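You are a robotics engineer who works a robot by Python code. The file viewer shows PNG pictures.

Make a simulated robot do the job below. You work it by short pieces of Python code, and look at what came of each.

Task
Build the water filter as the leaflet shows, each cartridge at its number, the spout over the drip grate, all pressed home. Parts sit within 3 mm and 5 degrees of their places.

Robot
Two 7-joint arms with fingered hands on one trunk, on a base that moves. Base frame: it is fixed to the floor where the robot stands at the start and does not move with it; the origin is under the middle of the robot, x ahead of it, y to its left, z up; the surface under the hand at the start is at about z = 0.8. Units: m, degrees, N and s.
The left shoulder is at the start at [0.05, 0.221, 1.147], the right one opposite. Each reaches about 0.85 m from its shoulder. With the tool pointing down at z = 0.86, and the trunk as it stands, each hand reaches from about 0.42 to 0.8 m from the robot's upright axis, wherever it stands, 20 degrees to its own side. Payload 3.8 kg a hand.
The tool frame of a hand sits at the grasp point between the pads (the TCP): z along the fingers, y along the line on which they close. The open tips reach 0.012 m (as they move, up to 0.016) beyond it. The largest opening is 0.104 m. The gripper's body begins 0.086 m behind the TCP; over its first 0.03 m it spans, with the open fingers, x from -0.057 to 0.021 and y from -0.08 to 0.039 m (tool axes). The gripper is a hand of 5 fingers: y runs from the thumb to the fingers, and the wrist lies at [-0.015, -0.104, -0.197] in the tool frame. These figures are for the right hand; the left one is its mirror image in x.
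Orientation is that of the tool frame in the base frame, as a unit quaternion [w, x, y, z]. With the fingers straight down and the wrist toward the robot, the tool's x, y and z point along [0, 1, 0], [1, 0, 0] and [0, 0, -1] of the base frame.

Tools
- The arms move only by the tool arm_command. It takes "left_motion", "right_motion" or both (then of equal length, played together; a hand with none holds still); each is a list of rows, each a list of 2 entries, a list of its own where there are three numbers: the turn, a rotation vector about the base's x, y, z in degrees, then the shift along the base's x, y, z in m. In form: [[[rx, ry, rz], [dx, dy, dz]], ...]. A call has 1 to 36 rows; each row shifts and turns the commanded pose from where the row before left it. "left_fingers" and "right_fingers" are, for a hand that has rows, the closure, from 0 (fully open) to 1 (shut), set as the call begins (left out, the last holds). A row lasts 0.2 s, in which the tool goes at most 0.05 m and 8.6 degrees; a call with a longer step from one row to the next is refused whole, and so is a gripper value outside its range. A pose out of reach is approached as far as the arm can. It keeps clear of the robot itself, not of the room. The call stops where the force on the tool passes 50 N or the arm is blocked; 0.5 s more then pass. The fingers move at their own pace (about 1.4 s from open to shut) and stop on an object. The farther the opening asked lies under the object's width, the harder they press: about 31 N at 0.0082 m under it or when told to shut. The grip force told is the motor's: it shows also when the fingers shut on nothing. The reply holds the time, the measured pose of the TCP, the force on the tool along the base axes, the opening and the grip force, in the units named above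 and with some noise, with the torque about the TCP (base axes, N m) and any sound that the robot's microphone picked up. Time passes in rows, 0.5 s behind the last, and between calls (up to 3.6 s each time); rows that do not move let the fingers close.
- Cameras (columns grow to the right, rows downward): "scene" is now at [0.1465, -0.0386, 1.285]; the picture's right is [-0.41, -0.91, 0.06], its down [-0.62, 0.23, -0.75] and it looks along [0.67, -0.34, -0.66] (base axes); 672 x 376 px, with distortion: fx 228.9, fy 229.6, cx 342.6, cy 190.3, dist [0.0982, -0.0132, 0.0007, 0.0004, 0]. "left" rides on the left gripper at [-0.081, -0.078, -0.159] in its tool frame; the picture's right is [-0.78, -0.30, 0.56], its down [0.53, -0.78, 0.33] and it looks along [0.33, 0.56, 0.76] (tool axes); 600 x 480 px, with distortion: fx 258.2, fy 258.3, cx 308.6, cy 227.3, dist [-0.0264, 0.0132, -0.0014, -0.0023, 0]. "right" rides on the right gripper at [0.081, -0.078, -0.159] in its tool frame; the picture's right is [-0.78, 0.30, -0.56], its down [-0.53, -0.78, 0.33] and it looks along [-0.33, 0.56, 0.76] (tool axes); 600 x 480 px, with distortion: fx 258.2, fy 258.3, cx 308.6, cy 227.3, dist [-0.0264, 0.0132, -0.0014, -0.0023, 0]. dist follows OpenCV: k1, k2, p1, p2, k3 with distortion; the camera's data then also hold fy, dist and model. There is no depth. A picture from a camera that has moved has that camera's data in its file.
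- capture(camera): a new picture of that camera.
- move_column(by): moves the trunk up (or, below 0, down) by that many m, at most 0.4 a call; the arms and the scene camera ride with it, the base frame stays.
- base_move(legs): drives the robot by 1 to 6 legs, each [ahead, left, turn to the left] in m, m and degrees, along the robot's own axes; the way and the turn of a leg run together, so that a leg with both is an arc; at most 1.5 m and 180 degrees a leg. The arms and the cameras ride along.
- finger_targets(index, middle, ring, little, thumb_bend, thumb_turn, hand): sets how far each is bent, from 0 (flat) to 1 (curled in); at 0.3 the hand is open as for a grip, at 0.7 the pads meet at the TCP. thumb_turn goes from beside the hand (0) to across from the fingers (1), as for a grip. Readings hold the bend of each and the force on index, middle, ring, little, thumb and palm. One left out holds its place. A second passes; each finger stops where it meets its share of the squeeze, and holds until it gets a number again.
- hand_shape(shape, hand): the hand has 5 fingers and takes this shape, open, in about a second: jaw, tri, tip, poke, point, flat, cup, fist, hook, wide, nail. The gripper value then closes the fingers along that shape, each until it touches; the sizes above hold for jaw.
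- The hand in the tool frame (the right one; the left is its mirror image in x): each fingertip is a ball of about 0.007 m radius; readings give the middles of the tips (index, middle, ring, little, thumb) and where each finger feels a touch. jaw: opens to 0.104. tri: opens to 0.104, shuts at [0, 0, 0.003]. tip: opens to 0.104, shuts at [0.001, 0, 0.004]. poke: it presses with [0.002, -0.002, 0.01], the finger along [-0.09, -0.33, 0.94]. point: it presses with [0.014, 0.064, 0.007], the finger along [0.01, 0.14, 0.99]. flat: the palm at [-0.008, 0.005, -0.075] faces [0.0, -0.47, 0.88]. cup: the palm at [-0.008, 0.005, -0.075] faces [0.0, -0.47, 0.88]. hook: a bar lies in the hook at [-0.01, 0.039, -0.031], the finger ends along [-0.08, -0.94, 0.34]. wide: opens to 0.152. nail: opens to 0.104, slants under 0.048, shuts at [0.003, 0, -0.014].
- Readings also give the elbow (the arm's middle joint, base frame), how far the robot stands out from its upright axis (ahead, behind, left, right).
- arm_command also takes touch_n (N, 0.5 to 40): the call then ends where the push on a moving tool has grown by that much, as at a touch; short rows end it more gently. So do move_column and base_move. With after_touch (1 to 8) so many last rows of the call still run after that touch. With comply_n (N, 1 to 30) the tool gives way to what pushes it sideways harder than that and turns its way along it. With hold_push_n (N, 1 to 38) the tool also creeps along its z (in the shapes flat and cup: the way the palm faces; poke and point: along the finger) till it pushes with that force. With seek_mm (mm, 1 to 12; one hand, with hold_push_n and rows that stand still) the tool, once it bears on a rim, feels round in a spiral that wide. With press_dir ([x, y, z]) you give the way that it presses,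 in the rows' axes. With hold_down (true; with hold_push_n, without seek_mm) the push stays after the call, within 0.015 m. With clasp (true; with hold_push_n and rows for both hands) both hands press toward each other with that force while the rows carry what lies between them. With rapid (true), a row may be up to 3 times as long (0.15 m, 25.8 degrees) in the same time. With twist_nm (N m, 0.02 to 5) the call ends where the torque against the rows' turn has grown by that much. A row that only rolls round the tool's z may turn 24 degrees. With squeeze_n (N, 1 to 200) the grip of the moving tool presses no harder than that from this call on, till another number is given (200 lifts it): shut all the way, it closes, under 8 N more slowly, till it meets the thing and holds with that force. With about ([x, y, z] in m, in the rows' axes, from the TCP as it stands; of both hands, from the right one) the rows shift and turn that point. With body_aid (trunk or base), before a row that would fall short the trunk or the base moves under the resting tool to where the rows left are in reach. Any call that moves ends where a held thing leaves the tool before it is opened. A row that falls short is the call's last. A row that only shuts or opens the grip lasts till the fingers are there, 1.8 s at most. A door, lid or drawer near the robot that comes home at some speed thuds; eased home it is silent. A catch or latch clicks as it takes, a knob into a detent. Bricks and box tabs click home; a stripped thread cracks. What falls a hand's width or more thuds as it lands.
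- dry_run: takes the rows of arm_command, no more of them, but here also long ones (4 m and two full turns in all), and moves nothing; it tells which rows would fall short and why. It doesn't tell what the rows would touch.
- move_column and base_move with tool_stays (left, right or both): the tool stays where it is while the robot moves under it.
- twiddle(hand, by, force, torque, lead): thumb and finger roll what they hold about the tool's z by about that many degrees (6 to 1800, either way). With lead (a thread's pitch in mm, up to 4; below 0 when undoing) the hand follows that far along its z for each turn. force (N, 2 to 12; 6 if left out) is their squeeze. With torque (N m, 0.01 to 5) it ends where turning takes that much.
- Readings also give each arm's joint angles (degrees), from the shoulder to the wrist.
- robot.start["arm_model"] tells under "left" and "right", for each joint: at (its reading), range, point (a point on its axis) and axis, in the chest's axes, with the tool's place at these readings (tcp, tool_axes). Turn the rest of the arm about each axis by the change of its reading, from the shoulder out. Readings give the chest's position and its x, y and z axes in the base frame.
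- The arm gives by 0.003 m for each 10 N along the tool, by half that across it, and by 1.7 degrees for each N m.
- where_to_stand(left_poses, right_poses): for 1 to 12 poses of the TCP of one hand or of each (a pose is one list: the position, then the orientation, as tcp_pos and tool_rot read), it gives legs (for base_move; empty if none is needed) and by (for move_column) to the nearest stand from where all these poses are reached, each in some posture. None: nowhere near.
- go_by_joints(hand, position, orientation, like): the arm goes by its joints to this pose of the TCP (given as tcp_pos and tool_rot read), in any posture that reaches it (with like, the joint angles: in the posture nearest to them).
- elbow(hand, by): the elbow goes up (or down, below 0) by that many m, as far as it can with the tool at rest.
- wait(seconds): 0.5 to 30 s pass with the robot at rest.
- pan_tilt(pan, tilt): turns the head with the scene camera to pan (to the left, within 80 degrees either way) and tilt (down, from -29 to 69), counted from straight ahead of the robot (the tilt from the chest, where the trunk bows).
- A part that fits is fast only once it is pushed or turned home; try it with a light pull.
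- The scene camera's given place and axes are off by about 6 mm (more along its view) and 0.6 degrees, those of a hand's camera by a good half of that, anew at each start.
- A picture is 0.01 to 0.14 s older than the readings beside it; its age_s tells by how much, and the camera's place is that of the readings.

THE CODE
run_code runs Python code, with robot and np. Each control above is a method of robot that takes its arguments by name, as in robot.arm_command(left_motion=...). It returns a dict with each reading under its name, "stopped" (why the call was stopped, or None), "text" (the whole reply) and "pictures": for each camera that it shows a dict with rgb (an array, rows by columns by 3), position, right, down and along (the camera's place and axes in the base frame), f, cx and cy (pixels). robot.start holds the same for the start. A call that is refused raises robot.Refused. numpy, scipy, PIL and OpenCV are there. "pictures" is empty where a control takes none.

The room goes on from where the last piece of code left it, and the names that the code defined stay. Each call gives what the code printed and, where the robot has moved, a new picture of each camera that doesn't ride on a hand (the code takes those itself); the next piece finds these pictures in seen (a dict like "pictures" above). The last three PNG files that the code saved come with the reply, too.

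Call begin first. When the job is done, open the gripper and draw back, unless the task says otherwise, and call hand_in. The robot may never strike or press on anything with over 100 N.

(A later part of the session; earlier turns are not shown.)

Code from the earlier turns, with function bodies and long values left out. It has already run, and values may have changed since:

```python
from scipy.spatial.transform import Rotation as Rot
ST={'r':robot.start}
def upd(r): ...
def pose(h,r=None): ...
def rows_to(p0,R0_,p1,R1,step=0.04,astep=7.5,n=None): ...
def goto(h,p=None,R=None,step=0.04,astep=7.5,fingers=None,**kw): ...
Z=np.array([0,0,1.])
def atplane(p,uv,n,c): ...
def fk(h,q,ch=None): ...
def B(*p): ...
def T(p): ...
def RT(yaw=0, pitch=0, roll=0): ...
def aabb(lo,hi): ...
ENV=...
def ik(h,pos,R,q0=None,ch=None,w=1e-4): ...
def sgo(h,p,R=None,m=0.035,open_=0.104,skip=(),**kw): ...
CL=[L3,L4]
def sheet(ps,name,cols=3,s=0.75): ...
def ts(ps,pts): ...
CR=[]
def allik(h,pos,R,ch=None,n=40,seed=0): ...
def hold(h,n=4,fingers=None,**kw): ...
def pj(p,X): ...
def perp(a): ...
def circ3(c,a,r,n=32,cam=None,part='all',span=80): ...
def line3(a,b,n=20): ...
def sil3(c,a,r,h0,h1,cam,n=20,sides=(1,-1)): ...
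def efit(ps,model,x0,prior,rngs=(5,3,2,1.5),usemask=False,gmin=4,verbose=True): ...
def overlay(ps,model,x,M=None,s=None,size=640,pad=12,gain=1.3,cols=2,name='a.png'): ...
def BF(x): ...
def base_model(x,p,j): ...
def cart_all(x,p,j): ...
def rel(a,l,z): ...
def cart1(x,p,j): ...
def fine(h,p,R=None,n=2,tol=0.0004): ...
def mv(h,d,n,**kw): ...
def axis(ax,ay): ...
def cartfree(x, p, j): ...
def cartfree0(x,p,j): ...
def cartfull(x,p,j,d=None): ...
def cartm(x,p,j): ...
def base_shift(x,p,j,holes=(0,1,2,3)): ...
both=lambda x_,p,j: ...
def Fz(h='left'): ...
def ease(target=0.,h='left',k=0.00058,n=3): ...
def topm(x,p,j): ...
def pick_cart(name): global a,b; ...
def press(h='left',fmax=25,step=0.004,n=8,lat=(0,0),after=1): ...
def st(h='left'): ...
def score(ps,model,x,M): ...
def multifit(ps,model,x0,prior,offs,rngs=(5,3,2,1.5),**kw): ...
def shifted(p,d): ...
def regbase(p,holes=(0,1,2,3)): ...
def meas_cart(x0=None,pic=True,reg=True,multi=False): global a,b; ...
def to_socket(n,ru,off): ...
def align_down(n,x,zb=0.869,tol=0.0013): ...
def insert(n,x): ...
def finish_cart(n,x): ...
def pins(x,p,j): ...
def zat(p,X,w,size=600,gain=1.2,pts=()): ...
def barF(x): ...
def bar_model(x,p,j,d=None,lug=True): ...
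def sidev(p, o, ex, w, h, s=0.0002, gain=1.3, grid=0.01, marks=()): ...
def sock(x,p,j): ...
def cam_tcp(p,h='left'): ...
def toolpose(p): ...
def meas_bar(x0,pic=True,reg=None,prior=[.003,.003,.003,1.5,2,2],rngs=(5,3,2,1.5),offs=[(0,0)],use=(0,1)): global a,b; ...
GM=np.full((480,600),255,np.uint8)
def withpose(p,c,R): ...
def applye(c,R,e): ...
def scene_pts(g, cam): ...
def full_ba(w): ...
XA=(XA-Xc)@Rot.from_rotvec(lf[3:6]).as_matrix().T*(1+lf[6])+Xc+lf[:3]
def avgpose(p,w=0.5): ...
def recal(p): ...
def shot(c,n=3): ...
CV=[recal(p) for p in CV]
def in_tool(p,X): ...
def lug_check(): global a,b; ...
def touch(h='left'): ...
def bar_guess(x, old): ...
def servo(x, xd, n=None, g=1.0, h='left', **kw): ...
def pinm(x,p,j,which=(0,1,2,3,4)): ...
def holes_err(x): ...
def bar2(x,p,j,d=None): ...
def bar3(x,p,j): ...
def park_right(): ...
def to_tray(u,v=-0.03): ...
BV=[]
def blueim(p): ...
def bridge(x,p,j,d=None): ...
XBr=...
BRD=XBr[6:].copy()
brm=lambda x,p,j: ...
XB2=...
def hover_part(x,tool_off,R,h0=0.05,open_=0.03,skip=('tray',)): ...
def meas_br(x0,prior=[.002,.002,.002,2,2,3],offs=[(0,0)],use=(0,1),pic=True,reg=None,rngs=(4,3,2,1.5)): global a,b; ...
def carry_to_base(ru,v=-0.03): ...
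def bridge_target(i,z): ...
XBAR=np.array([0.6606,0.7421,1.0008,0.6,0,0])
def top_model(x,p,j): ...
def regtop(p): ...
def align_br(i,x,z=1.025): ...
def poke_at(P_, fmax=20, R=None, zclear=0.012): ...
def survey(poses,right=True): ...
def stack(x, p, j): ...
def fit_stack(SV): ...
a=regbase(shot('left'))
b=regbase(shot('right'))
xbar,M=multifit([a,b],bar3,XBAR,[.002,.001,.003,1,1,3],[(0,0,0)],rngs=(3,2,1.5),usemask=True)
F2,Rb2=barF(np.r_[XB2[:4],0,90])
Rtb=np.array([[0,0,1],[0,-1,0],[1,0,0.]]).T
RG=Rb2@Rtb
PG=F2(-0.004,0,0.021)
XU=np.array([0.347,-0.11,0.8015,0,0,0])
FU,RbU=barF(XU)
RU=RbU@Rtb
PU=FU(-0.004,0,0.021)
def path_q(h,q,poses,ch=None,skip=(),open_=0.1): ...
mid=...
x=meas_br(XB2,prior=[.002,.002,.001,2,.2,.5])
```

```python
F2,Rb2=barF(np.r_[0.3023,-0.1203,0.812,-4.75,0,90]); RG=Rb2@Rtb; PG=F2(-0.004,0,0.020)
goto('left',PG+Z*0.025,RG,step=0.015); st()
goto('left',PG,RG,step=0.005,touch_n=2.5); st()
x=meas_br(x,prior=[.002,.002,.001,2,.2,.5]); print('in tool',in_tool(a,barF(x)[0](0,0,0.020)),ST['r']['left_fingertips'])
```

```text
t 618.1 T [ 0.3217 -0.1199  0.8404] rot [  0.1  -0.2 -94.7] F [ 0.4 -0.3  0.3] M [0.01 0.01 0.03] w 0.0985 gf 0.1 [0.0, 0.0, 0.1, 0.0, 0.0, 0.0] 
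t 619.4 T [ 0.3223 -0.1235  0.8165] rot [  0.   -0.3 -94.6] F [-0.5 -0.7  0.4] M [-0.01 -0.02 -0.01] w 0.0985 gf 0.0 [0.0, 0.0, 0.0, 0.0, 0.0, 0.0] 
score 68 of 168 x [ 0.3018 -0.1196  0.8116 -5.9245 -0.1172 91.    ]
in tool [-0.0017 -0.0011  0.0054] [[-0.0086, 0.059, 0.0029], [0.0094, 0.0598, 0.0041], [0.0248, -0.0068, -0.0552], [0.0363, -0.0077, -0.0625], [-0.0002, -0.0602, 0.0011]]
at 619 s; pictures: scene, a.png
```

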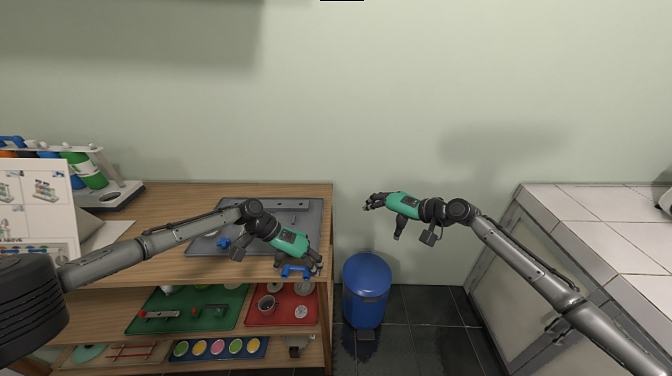

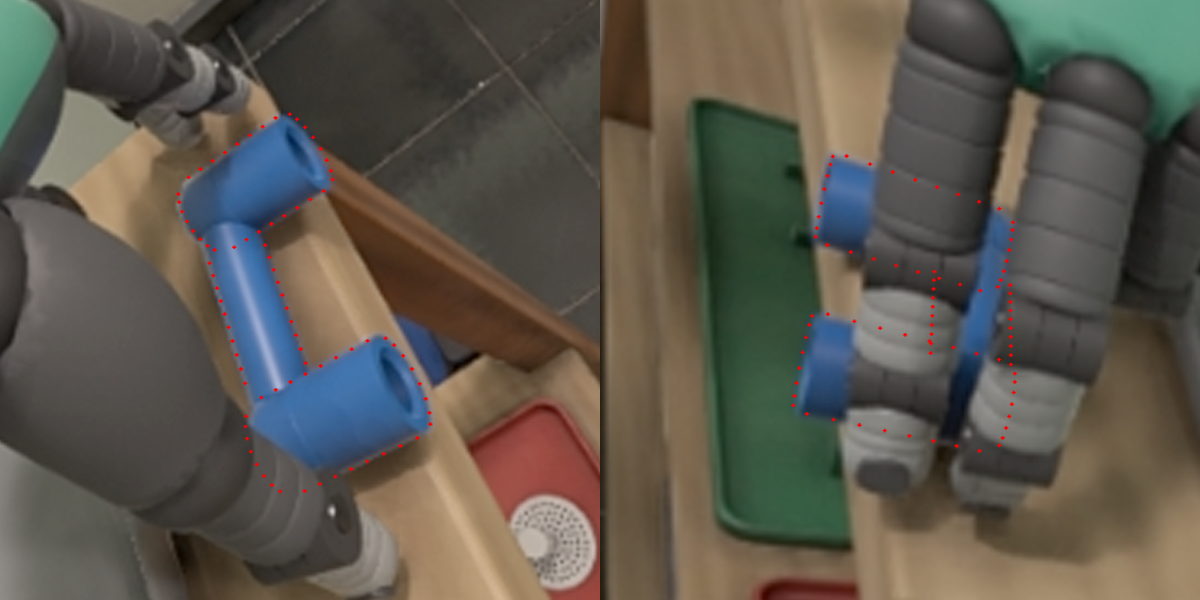

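```python
mv('left',[-0.0015,0.0015,-0.002],2,touch_n=2.5); st()
hold('left',1,1.0,squeeze_n=4); hold('left',3); st(); touch()
hold('left',3,1.0,squeeze_n=9); st(); touch()
old=pose('left'); mv('left',[0.004,0,0.015],5); st(); touch(); x=bar_guess(x,old)
x=meas_br(np.r_[x[:3],-5,0,90],prior=[.003,.003,.002,3,2,4],use=(0,)); print('in tool',in_tool(a,barF(x)[0](0,0,0.020)))
```

```text
t 620.1 T [ 0.3222 -0.122   0.8153] rot [  0.   -0.3 -94.8] F [-0.6 -0.1  0.4] M [0.02 0.02 0.  ] w 0.0985 gf 0.1 [0.0, 0.1, 0.0, 0.0, 0.1, 0.1] 
t 622.4 T [ 0.3222 -0.1219  0.8154] rot [  0.1  -0.3 -94.7] F [0. 0. 0.] M [0.02 0.02 0.02] w 0.0794 gf 3.9 [2.6, 2.3, 0.1, 0.0, 4.9, 0.1] 
  tips [[-0.0094, 0.0503, 0.0039], [0.0088, 0.0503, 0.0039]] [-0.0005, -0.0447, 0.0038] touch ['left_touch: [[-0.0086, 0.0454, 0.0042], [0.009, 0.0453, 0.004], -, -, [0.0011, -0.0396, 0.004]]']
t 623.1 T [ 0.3223 -0.122   0.8157] rot [  0.1  -0.3 -94.7] F [-0.4  0.3  0.7] M [ 0.04 -0.01 -0.03] w 0.0779 gf 9.6 [4.7, 3.9, 0.1, 0.1, 8.5, 0.0] 
  tips [[-0.0078, 0.0502, 0.0044], [0.0088, 0.0503, 0.0039]] [0.0002, -0.0441, 0.0033] touch ['left_touch: [[-0.0079, 0.0453, 0.0043], [0.0091, 0.0449, 0.0037], -, -, [0.0, -0.0387, 0.0042]]']
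t 624.4 T [ 0.3243 -0.1219  0.8284] rot [  0.1  -0.3 -94.7] F [-0.7  0.2 -0.4] M [0.01 0.   0.01] w 0.0778 gf 8.9 [4.6, 4.1, 0.0, 0.1, 7.8, 0.0] 
  tips [[-0.0078, 0.0502, 0.0044], [0.0088, 0.0503, 0.0039]] [0.0002, -0.0441, 0.0033] touch ['left_touch: [[-0.0087, 0.0446, 0.0046], [0.0094, 0.045, 0.0034], -, -, [0.0001, -0.0399, 0.0049]]']
score 51 of 84 x [ 0.3077 -0.1243  0.8231 -5.1132 -1.6879 93.5203]
in tool [0.002  0.0041 0.0071]
at 624 s; pictures: scene, a.png
```

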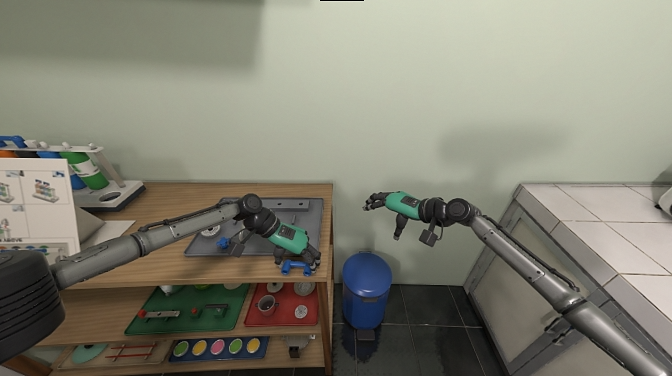

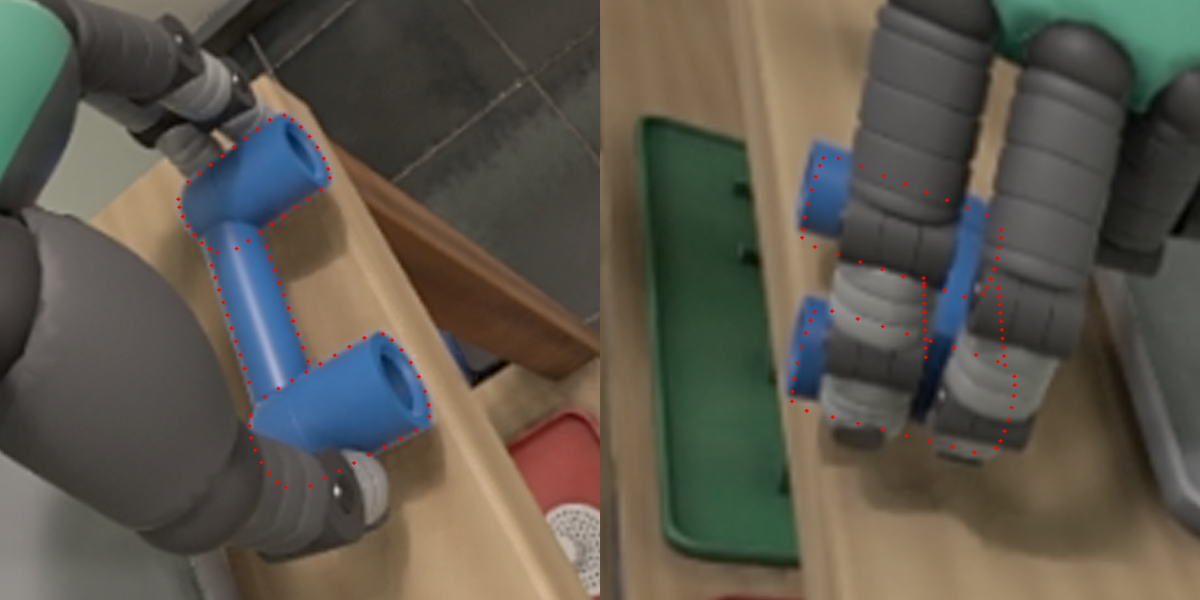

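```python
goto('left',B(0.35,-0.112,0.86),RG,step=0.015); st()
print(robot.dry_run(left_motion=rows_to(*pose('left'),B(0.345,-0.11,0.85),RU,0.02,5))['text'].split('\n')[0])
Rm=Rot.from_rotvec(Rot.from_matrix(RU@RG.T).as_rotvec()*0.5).as_matrix()@RG
goto('left',B(0.348,-0.111,0.86),Rm,astep=4); st(); print(ST['r']['left_joint angles'])
goto('left',B(0.345,-0.11,0.85),RU,astep=4); st(); touch(); print(ST['r']['left_joint angles'])
upd(robot.wait(seconds=0.5)); t,R=pose('left')
x=meas_br(np.r_[T(t+R@np.array([-0.020,0.003,0.004])),0,0,0],prior=[.002,.002,.002,2,2,3],offs=[(0,0,0),(0,0,0.002),(0,0,-0.002)]); print('in tool',in_tool(a,barF(x)[0](0,0,0.020)))
sheet([a,b],'b.png',2,1.1)
```

```text
t 625.4 T [ 0.3499 -0.1129  0.8619] rot [ -0.1   0.5 -94.7] F [ 0.2  0.6 -0.5] M [ 0.   -0.06 -0.02] w 0.0778 gf 8.7 [4.7, 3.9, 0.0, 0.0, 7.8, 0.0] 
every row is in reach
t 628.2 T [ 0.3507 -0.1111  0.8595] rot [ 35.5 -35.7 -87.6] F [-0.4 -0.2 -0.3] M [-0.01  0.01  0.03] w 0.0777 gf 9.4 [4.5, 3.8, 0.1, 0.0, 7.9, 0.1] 
[60.4, 54.1, -89.6, 96.2, 78.5, -12.2, -72.7]
goto err [ 0.0011  0.0025 -0.0019] 0.5
t 631.1 T [ 0.3439 -0.1075  0.8481] rot [ 69.4 -68.8 -69.6] F [ 0.8 -0.5  0.1] M [ 0.03 -0.01  0.03] w 0.0776 gf 9.1 [4.5, 3.6, 0.1, 0.0, 7.8, 0.0] 
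  tips [[-0.0093, 0.0491, 0.0042], [0.0088, 0.0503, 0.0039]] [0.0002, -0.0441, 0.0033] touch ['left_touch: [[-0.0088, 0.0445, 0.0039], [0.0086, 0.0449, 0.0051], -, -, [0.0001, -0.0389, 0.0051]]']
[9.8, 37.7, -42.7, 85.6, 19.4, 22.7, -75.8]
score 67 of 168 x [ 0.3485 -0.1122  0.8298 -0.6634  0.9228 -0.5401]
in tool [0.0014 0.0038 0.004 ]
at 632 s; pictures: scene, a.png, b.png
```

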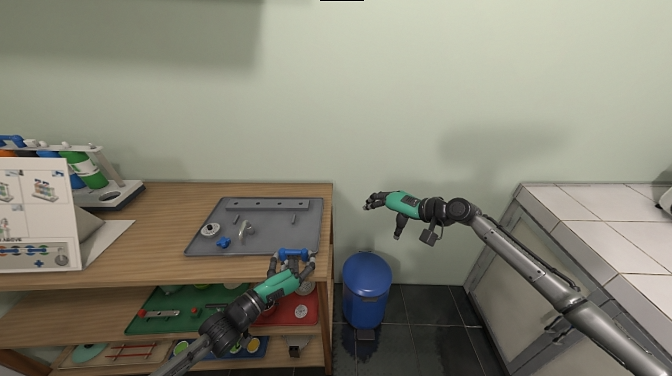

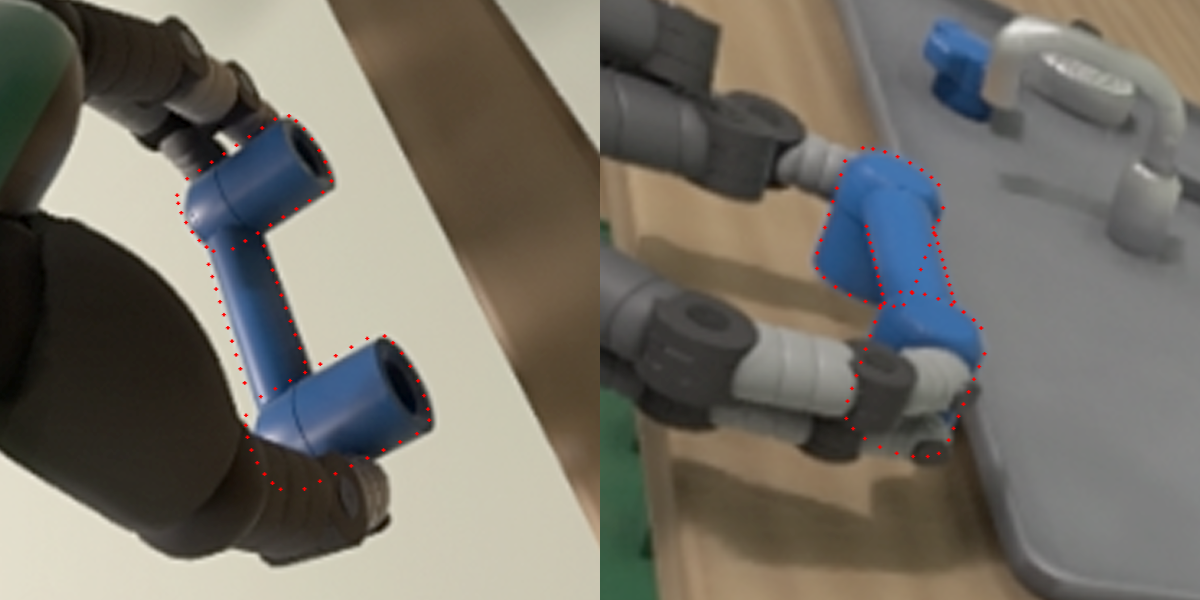

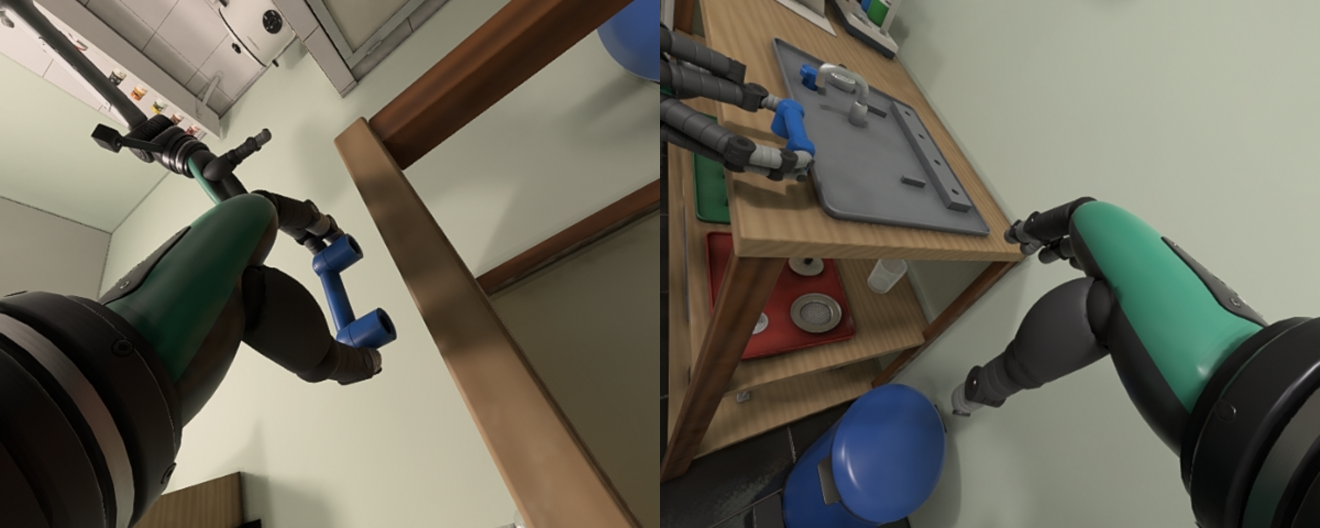

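```python
old=pose('left')
mv('left',[0,0,-0.018],4); st()
r=mv('left',[0,0,-0.014],10,touch_n=2); st(); touch(); x=bar_guess(x,old)
x=meas_br(x,prior=[.002,.002,.002,2,2,3],use=(1,))
```

```text
t 632.8 T [ 0.3429 -0.1096  0.8316] rot [ 69.3 -68.8 -69.7] F [0.5 0.2 0.4] M [-0.03 -0.02 -0.01] w 0.078 gf 8.8 [4.5, 3.7, 0.1, 0.0, 7.7, 0.1] 
STOPPED: stopped in row 10 (left hand): the force on the tool changed by as much as was asked; the commanded pose now lies on the row's line, as far along as the tool got
t 635.5 T [ 0.346  -0.1079  0.8198] rot [ 69.2 -68.8 -69.4] F [-0.7 -0.6  0.5] M [-0.06  0.03  0.01] w 0.0779 gf 9.4 [4.1, 4.4, 0.1, 0.0, 8.2, 0.0] 
  tips [[-0.0073, 0.0489, 0.0038], [0.0089, 0.0489, 0.0033]] [0.0003, -0.0436, 0.003] touch ['left_touch: [[-0.0083, 0.0446, 0.0056], [0.0087, 0.0452, 0.0041], -, -, [-0.0006, -0.0396, 0.0054]]']
score 38 of 84 x [ 0.3496 -0.1104  0.7995 -0.0674  0.08   -0.3366]
at 636 s; pictures: scene, a.png
```

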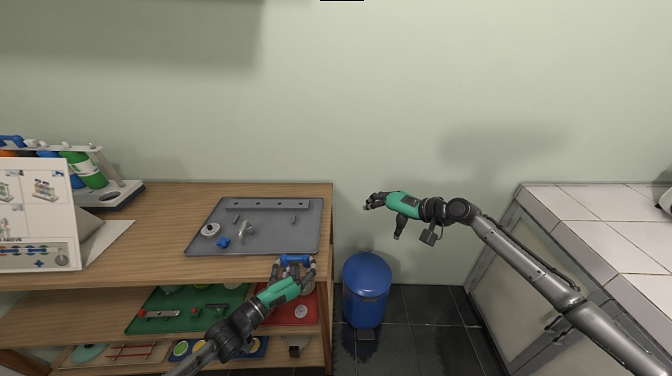

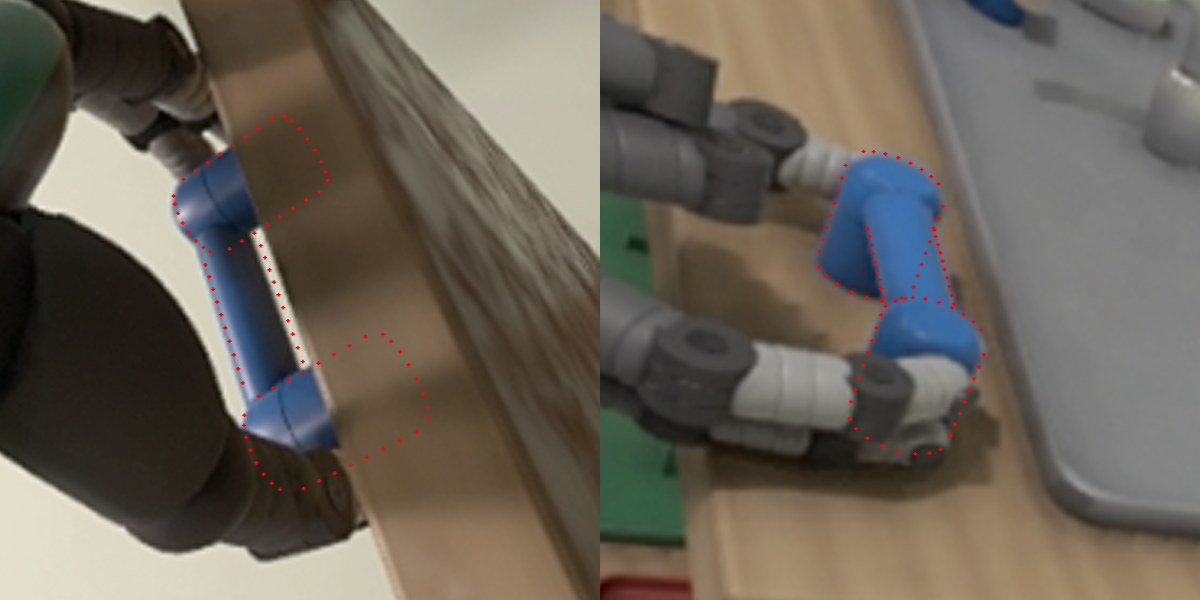

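```python
hold('left',2,1.0,squeeze_n=2); hold('left',3,0.1); hold('left',2,0.0); st()
mv('left',[-0.004,0,0.012],4); mv('left',[-0.015,0,0.05],4); st()
goto('left',B(0.335,-0.11,0.92),RG,astep=7); 
sgo('left',B(0.35,-0.11,0.93),RT(0),m=0.02); print(ST['r']['left_joint angles'])
hold('left',1,0.72); upd(robot.wait(seconds=0.5))
x=meas_br([0.3496,-0.1104,0.8005,0,0,0],prior=[.003,.003,.001,3,.2,.2],offs=[(0,0),(0.003,0),(-0.003,0)])
```

```text
t 639.2 T [ 0.3462 -0.1078  0.8194] rot [ 69.1 -68.8 -69.7] F [-0.6 -1.1  0.8] M [ 0.01  0.02 -0.01] w 0.1028 gf 0.1 [0.0, 0.0, 0.0, 0.0, 0.0, 0.0] 
t 641.6 T [ 0.3255 -0.1088  0.8823] rot [ 69.1 -68.8 -69.7] F [-0.   0.3  1. ] M [0.01 0.04 0.02] w 0.1028 gf 0.0 [0.1, 0.0, 0.0, 0.0, 0.1, 0.0] 
[59.0, 43.8, -69.5, 103.2, 35.0, -70.6, 59.4]
score 72 of 168 x [ 0.3497 -0.112   0.8008 -1.9607 -0.0981 -0.0855]
at 650 s; pictures: scene, a.png
```

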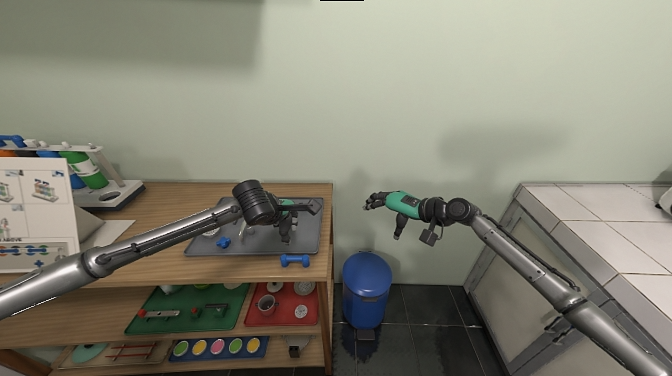

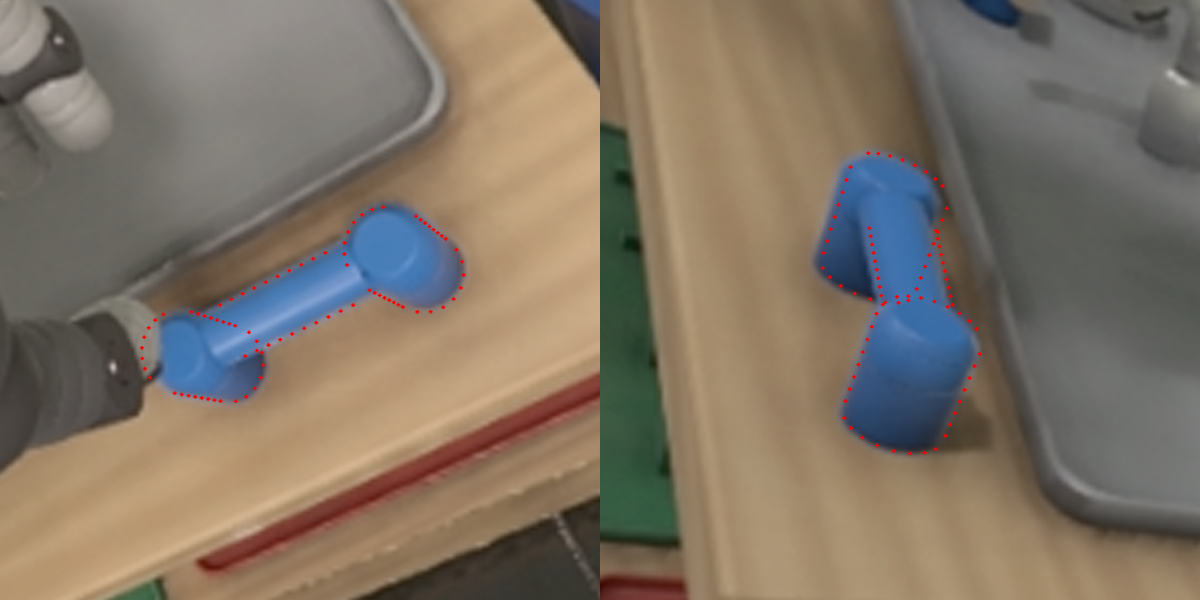

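```python
xx,M=efit([a,b],bridge,np.r_[x,BRD],[.002,.002,.001,3,.1,.1,.001,.002,.001,.002],rngs=(2,2,1.5,1.5),gmin=12)
xx2,M=efit(BV+CV[1:3],bridge,XBr,[.002,.002,.001,3,.1,.1,.001,.002,.001,.002],rngs=(2,2,1.5,1.5),gmin=12)
BRD2=(xx[6:]+xx2[6:])/2; brm2=lambda x,p,j: bridge(x,p,j,BRD2)
def meas_br(x0,prior=[.002,.002,.002,2,2,3],offs=[(0,0)],use=(0,1),pic=True,reg=None,rngs=(4,3,2)):
    global a,b
    a=shot('left');b=shot('right')
    if reg: a=reg(a); b=reg(b)
    ps=[[a,b][i] for i in use]
    x,M=multifit([blueim(p) for p in ps],brm,x0,prior,offs,gmin=15,rngs=rngs)
    x,M=efit(ps,brm2,x,prior,rngs=(1.5,1.5,1.5),gmin=12)
    if pic: overlay([a,b],brm2,x,None,size=600,pad=35)
    return x
x=xx[:6].copy()
hover_part(x,(0.001,0,0.0315),RT(x[3]),skip=('tray','bridge2'))
x=meas_br(x,prior=[.002,.002,.001,2,.1,.1]); e=in_tool(a,barF(x)[0](0,0,0.0275)); print('tube in tool',e)
```

```text
n 146 med px 0.28 x [ 0.3485 -0.1132  0.801  -1.2785 -0.0999 -0.1027  0.0104  0.0349  0.0075  0.0272] sd [0.0001 0.0001 0.0002 0.143  0.0928 0.0979 0.0001 0.0003 0.0001 0.0004]
n 406 med px 0.32 x [ 0.4268 -0.0463  0.8042 -8.2297 -0.1532  0.0057  0.0106  0.0347  0.0072  0.0275] sd [0.0001 0.0001 0.0001 0.0917 0.0808 0.092  0.     0.0002 0.     0.0002]
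t 653.3 T [ 0.3508 -0.113   0.8335] rot [ 0.  -0.3 -1.3] F [-0.2 -0.4 -0.5] M [0.03 0.03 0.01] w 0.0295 gf 0.0 [0.1, 0.1, 0.0, 0.0, 0.1, 0.1] 
score 58 of 168 x [ 0.3489 -0.1114  0.8009 -1.0362 -0.0911 -0.1306]
n 108 med px 0.34 x [ 0.3488 -0.1123  0.8002 -0.5965 -0.1353 -0.1236] sd [0.0001 0.0001 0.0002 0.192  0.0924 0.0981]
tube in tool [ 0.0001 -0.0017  0.0051]
at 653 s; pictures: scene, a.png
```

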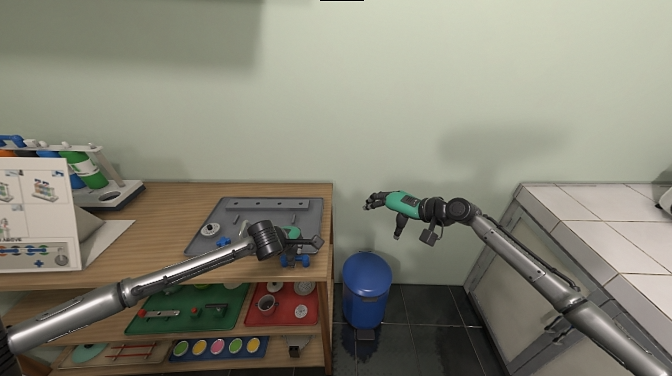

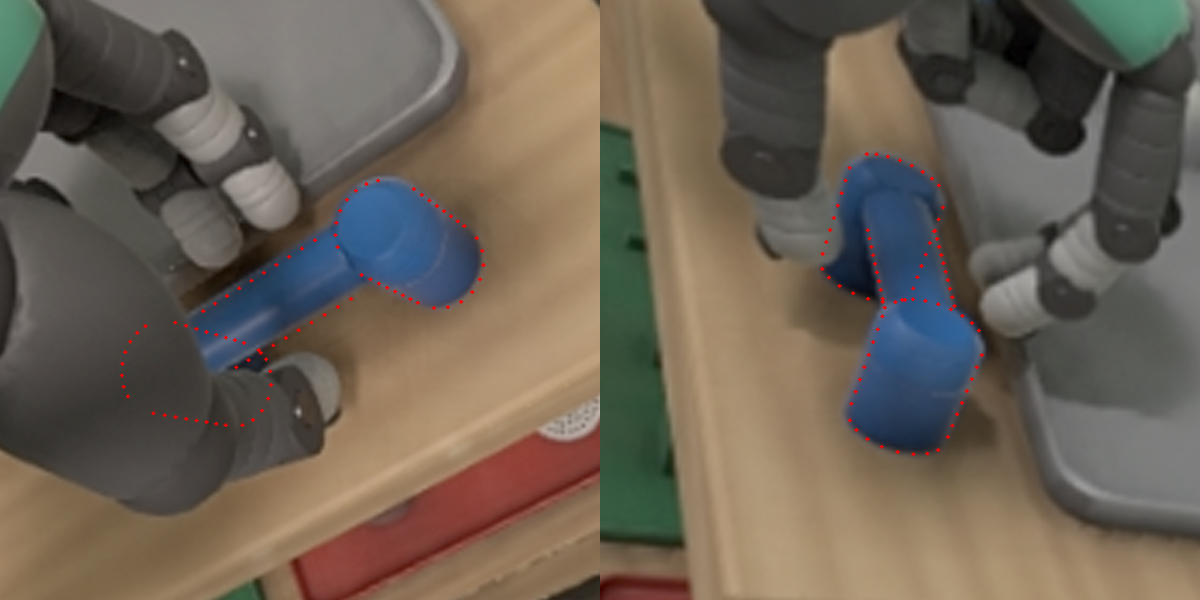

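```python
mv('left',[0,0,-0.0012],2); st()
hold('left',1,1.0,squeeze_n=5); hold('left',3); hold('left',3,1.0,squeeze_n=10); st(); touch()
old=pose('left'); mv('left',[0,0,0.02],5); st(); x=bar_guess(x,old)
x=meas_br(x,prior=[.003,.003,.002,3,3,8],offs=[(0,0,0,0,0,d) for d in (-6,0,6)],pic=False); print('tube in tool',in_tool(a,barF(x)[0](0,0,0.0275)))
assert ST['r']['left_finger_force']>7 and x[2]>0.812
del ENV['bridge2']
old=a['tool']; carry_to_base(0.43); x=bar_guess(x,old); print(x)
old=pose('left'); servo(x,bridge_target(2,1.075)); x=bar_guess(x,old); st()
old=pose('left'); servo(x,bridge_target(2,1.035)); x=bar_guess(x,old); st()
sgo('right',B(0.62,0.43,1.03),RT(55,32),m=0.03); upd(robot.wait(seconds=0.5))
x=meas_br(x,reg=regbase,offs=[(0,0,0,0,0,d) for d in (-5,0,5)]); sheet([a,b],'b.png',2,1.1)
```

```text
t 653.9 T [ 0.3505 -0.1126  0.8301] rot [ 0.  -0.3 -1.3] F [ 1.4 -0.7  0.7] M [-0.01  0.01 -0.02] w 0.0295 gf 0.1 [0.0, 0.1, 0.0, 0.0, 0.0, 0.0] 
t 656.9 T [ 0.3505 -0.1126  0.8299] rot [ 0.  -0.3 -1.3] F [-0.5 -0.2  0.6] M [ 0.04 -0.01  0.  ] w 0.0108 gf 10.3 [5.2, 4.5, 0.0, 0.1, 9.8, 0.1] 
  tips [[-0.0095, 0.0112, 0.0047], [0.008, 0.0112, 0.0043]] [0.0, -0.0135, 0.0033] touch ['left_touch: [[-0.0089, 0.0059, 0.006], [0.0088, 0.0055, 0.0047], -, -, [-0.0002, -0.0082, 0.0045]]']
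t 658.2 T [ 0.3493 -0.1125  0.8517] rot [ 0.1 -0.3 -1.1] F [ 0.1  0.1 -0.4] M [-0.01 -0.03  0.01] w 0.0109 gf 9.8 [5.2, 4.4, 0.1, 0.0, 9.6, 0.0] 
score 60 of 168 x [ 0.3476 -0.1112  0.8188 -1.0329 -1.2322 -0.8047]
n 99 med px 0.27 x [ 0.3471 -0.1115  0.819  -1.4773 -0.3802  0.1485] sd [0.0002 0.0001 0.0002 0.1914 0.2275 0.3878]
tube in tool [ 0.0007 -0.0019  0.0046]
base at [ 0.4242 -0.0297  0.    ] -48.3
t 667.8 T [0.5847 0.6141 1.119 ] rot [-0.2 -0.2 -0.7] F [0.7 0.  0.5] M [ 0.   -0.01 -0.01] w 0.0091 gf 10.8 [5.2, 4.6, 0.1, 0.0, 10.0, 0.0] 
[0.2317 0.8198 1.2088] [78.9, 41.1, -60.2, 88.5, 54.1, -81.4, 39.9]
[ 0.5827  0.6145  1.0869 -0.9823 -0.6278  0.2161]
t 669.6 T [0.6637 0.6794 1.1057] rot [ 0.3 -0.5  1.2] F [-0.1  0.8  1.2] M [ 0.05 -0.    0.  ] w 0.0091 gf 9.7 [5.2, 4.5, 0.0, 0.1, 10.0, 0.0] 
t 670.6 T [0.6615 0.6803 1.0676] rot [ 0.8 -0.4  1.7] F [ 0.3  0.9 -0.1] M [-0.01  0.01 -0.02] w 0.009 gf 10.3 [4.9, 5.1, 0.0, 0.0, 10.2, 0.1] 
  reg left [-0.2 -0.  -0.8]  reg right [1.2 1.3 0.2]score 70 of 168 x [ 0.6608  0.6807  1.037   1.6303 -0.0688 -3.6817]
n 118 med px 0.3 x [ 0.66    0.6806  1.037   0.9711 -0.0262 -1.1203] sd [0.0002 0.0001 0.0001 0.1961 0.2114 0.4401]
at 673 s; pictures: scene, a.png, b.png
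```

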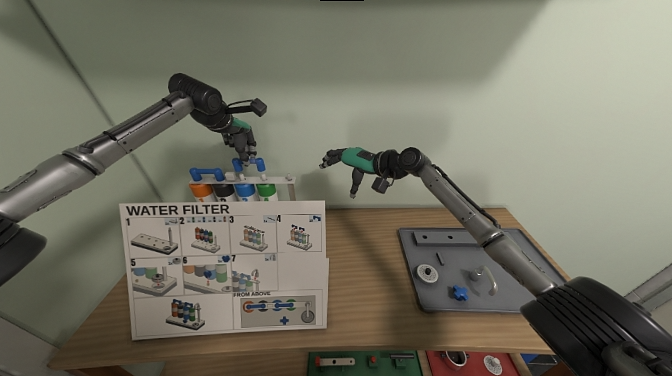

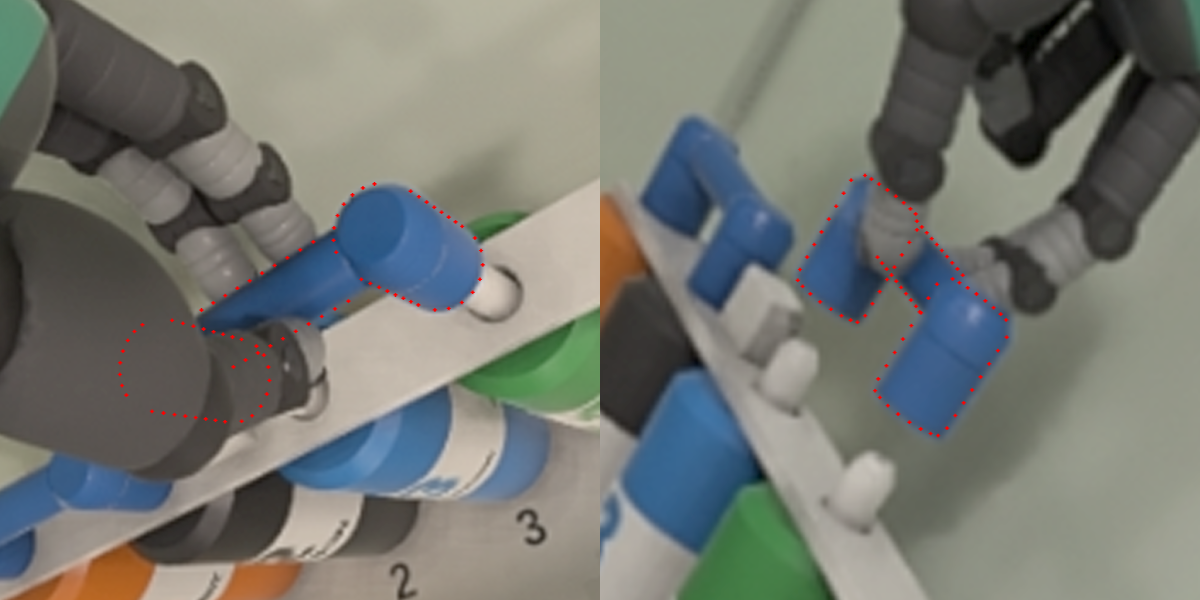

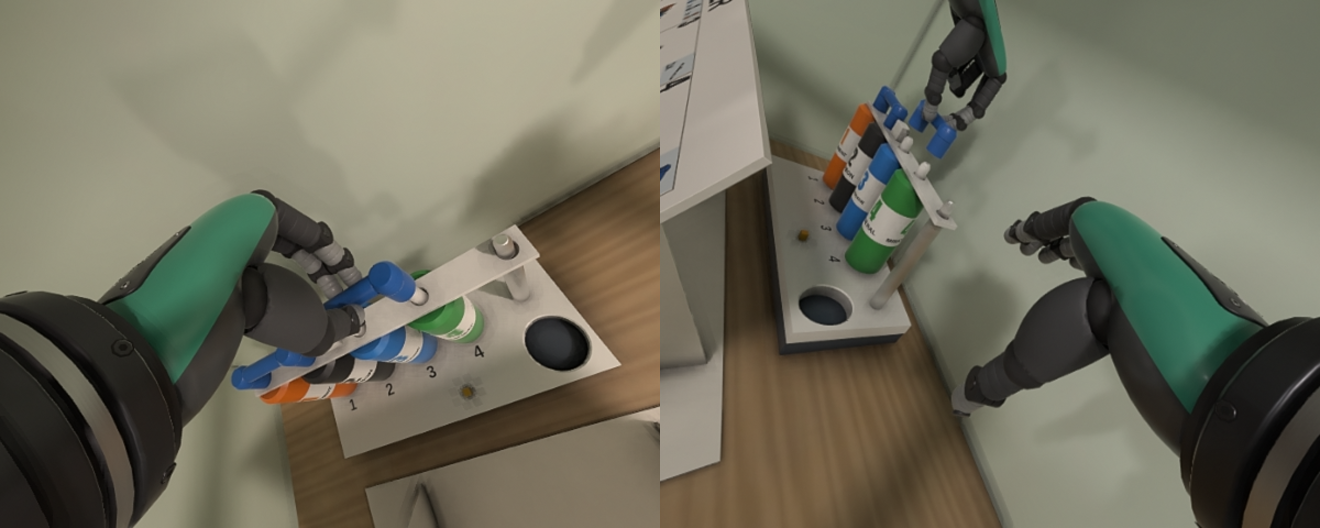

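```python
x[5]=-0.3
x=align_br(2,x)
old=pose('left'); r=mv('left',[0,0,-0.023],15,touch_n=4); st(); x=bar_guess(x,old)
x=meas_br(x,reg=regtop,offs=[(0,0,0),(0,0,0.002)])
```

```text
reg left [ 0.3  0.1 -0.2]  reg right [0.6 0.6 0.6]score 77 of 168 x [ 0.6599  0.6808  1.0249  2.7365 -0.2699 -1.1858]
n 117 med px 0.23 x [ 0.659   0.6808  1.0248  3.0439 -0.0589  1.4233] sd [0.0002 0.0001 0.0001 0.1859 0.2411 0.4296]
    [[-2.5, -0.5, 28.3], [-0.6, -0.1, 28.4]]
  reg left [ 0.6 -0.1  0.1]  reg right [0.6 0.8 0.5]score 78 of 168 x [ 0.6605  0.6814  1.0259  1.4076  0.2343 -0.9673]
n 123 med px 0.23 x [0.6596 0.6812 1.0258 1.6667 0.1928 1.4885] sd [0.0002 0.0001 0.0001 0.175  0.2304 0.4107]
    [[-1.2, -0.2, 29.4], [-0.7, 0.2, 29.2]]
t 678.3 T [0.6622 0.68   1.0343] rot [ 0.8 -0.1  0.7] F [-0.4 -0.9 -0.6] M [-0.03 -0.04  0.  ] w 0.009 gf 10.1 [5.0, 4.9, 0.0, 0.0, 9.9, 0.0] 
  reg left [ 0.6 -0.5 -1.6]  reg right [0.3 0.7 0.6]score 78 of 168 x [ 0.6609  0.6815  1.0029  1.0036 -0.1484 -1.2351]
n 114 med px 0.3 x [ 0.6599  0.6811  1.0023  1.4657 -0.6602  1.9126] sd [0.0002 0.0002 0.0002 0.1993 0.2947 0.4513]
at 678 s; pictures: scene, a.png
```

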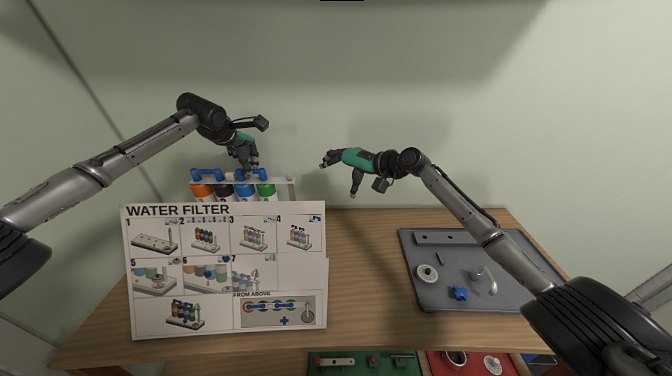

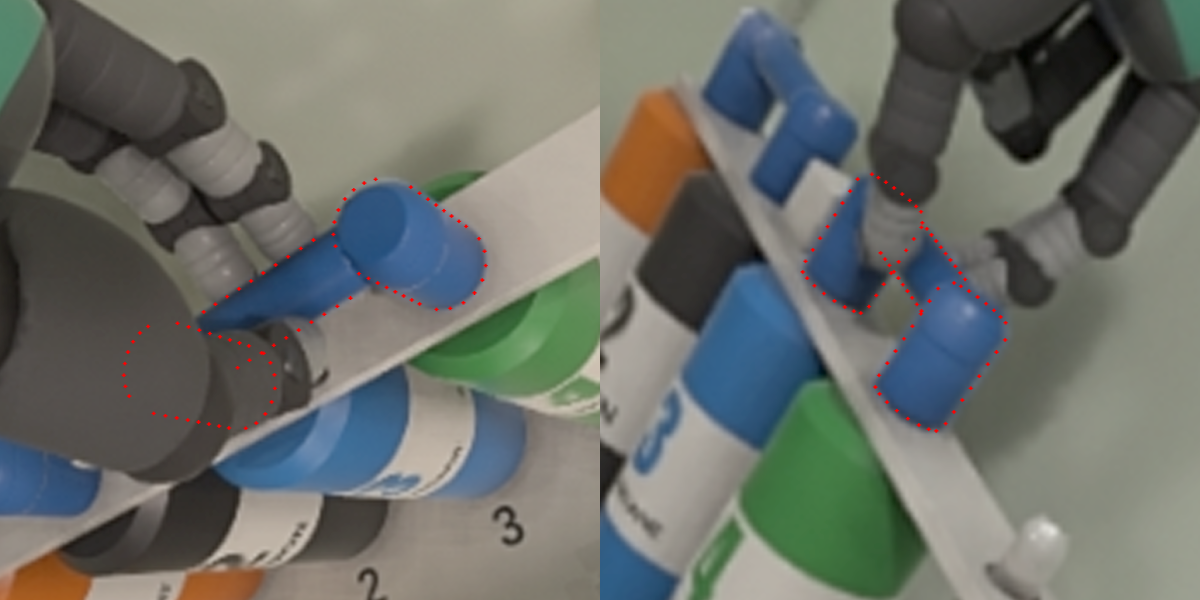

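```python
sn=press(fmax=8,step=0.003,n=6,lat=(0.0002,0)); touch(); print('snaps',sn)
ease(0.5); hold('left',2,1.0,squeeze_n=3); hold('left',3,0.72); st()
mv('left',[0,0,0.04],4,touch_n=5); upd(robot.wait(seconds=0.5))
x=meas_br(x,reg=regbase)
ENV['br2']=aabb([0.65,0.638,1.0],[0.672,0.725,1.038])
```

```text
t 679.4 T [0.6629 0.6804 1.0332] rot [ 0.8 -0.1  0.7] F [ 1.  -2.1  2.7] M [-0.01 -0.02  0.01] w 0.0091 gf 10.0 [5.7, 5.2, 0.0, 0.0, 10.5, 0.0] ['heard: snap']
t 680.5 T [0.6626 0.6806 1.033 ] rot [ 0.8 -0.2  0.7] F [ 0.4 -0.8  5.5] M [-0.05 -0.02 -0.02] w 0.0093 gf 9.7 [6.2, 5.9, 0.1, 0.0, 10.8, 0.1] 
t 681.7 T [0.6612 0.6806 1.0322] rot [ 0.9 -0.3  0.8] F [-0.1  0.2  9.6] M [ 0.    0.05 -0.01] w 0.0101 gf 9.2 [6.1, 5.8, 0.0, 0.1, 12.7, 0.0] 
  tips [[-0.0095, 0.0112, 0.0047], [0.008, 0.0112, 0.0043]] [-0.0007, -0.0146, 0.0034] touch ['left_touch: [[-0.0094, 0.0057, 0.0026], [0.0093, 0.0061, 0.0041], -, -, [-0.0007, -0.0085, 0.0035]]']
snaps 1
t 685.8 T [0.6634 0.6805 1.0338] rot [0.8 0.1 0.7] F [ 0.4  0.7 -0.6] M [ 0.01  0.01 -0.04] w 0.027 gf 0.0 [0.1, 0.1, 0.1, 0.0, 0.0, 0.0] 
  reg left [-0.4 -0.2 -0.4]  reg right [ 0.1  1.3 -0.1]score 92 of 168 x [ 0.6609  0.6808  1.0027  1.3565 -0.3821 -2.3657]
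n 143 med px 0.21 x [ 0.6603  0.6806  1.0023  1.2303 -0.0979 -1.1957] sd [0.0002 0.0001 0.0001 0.1656 0.1947 0.381 ]
at 688 s; pictures: scene, a.png
```

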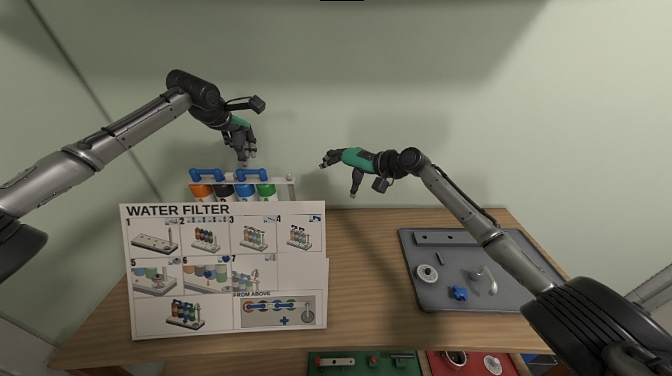

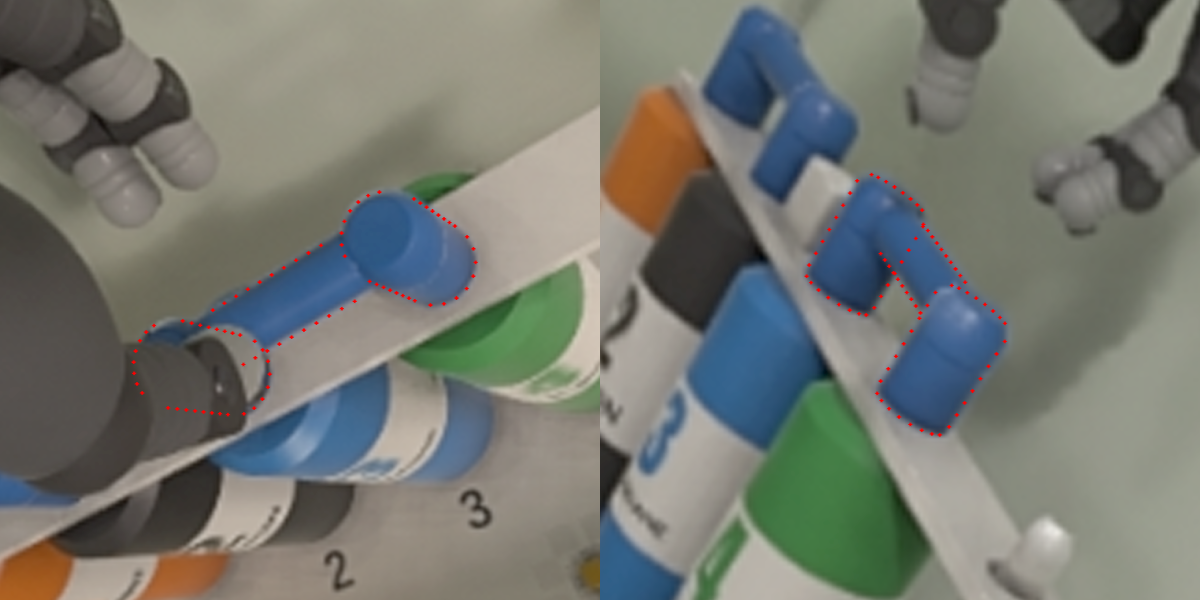

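```python
GV=[a,b]
for p,R in [(B(0.60,0.66,1.10),RT(15,0)),(B(0.58,0.52,1.08),RT(25,0))]:
    if sgo('left',p,R,open_=0.03,m=0.02):
        upd(robot.wait(seconds=0.5)); GV.append(regbase(shot('left')))
sheet(GV,'a.png',2,1.2)
c=XA.mean(0); _,_,Vt=np.linalg.svd(XA-c); nL=Vt[2]*np.sign(Vt[2]@Z); print('leaf plane',T(c),T(nL),np.degrees(np.arcsin(nL@Z)))
CLr=[recal(p) for p in CL]; CRr=[recal(p) for p in CR]
k_=1/0.75
for nm,p,uv in [('TR',CLr[1],(606/1.5,49/1.5)),('BR',CLr[1],(855/1.5,410/1.5)),('BL',CLr[1],(404/1.5,605/1.5)),('TL',CLr[0],(271/1.5,160/1.5)),('TR',CRr[1],(336,139)),('TL',CRr[1],(191,52))]:
    print(nm,T(atplane(p,uv,nL,nL@c)))
```

```text
reg left [-0.2  0.6 -0.4]  reg left [ 0.5  0.1 -0.4]leaf plane [0.415  0.6778 0.9481] [-0.8663 -0.0091  0.4995] 29.964101733491162
TR [0.4851 0.4591 1.0655]
BR [0.3354 0.4568 0.8058]
BL [0.3309 0.8742 0.8056]
TL [0.4805 0.8768 1.0652]
TR [0.4862 0.4608 1.0676]
TL [0.4784 0.872  1.0614]
at 692 s; pictures: scene, a.png
```

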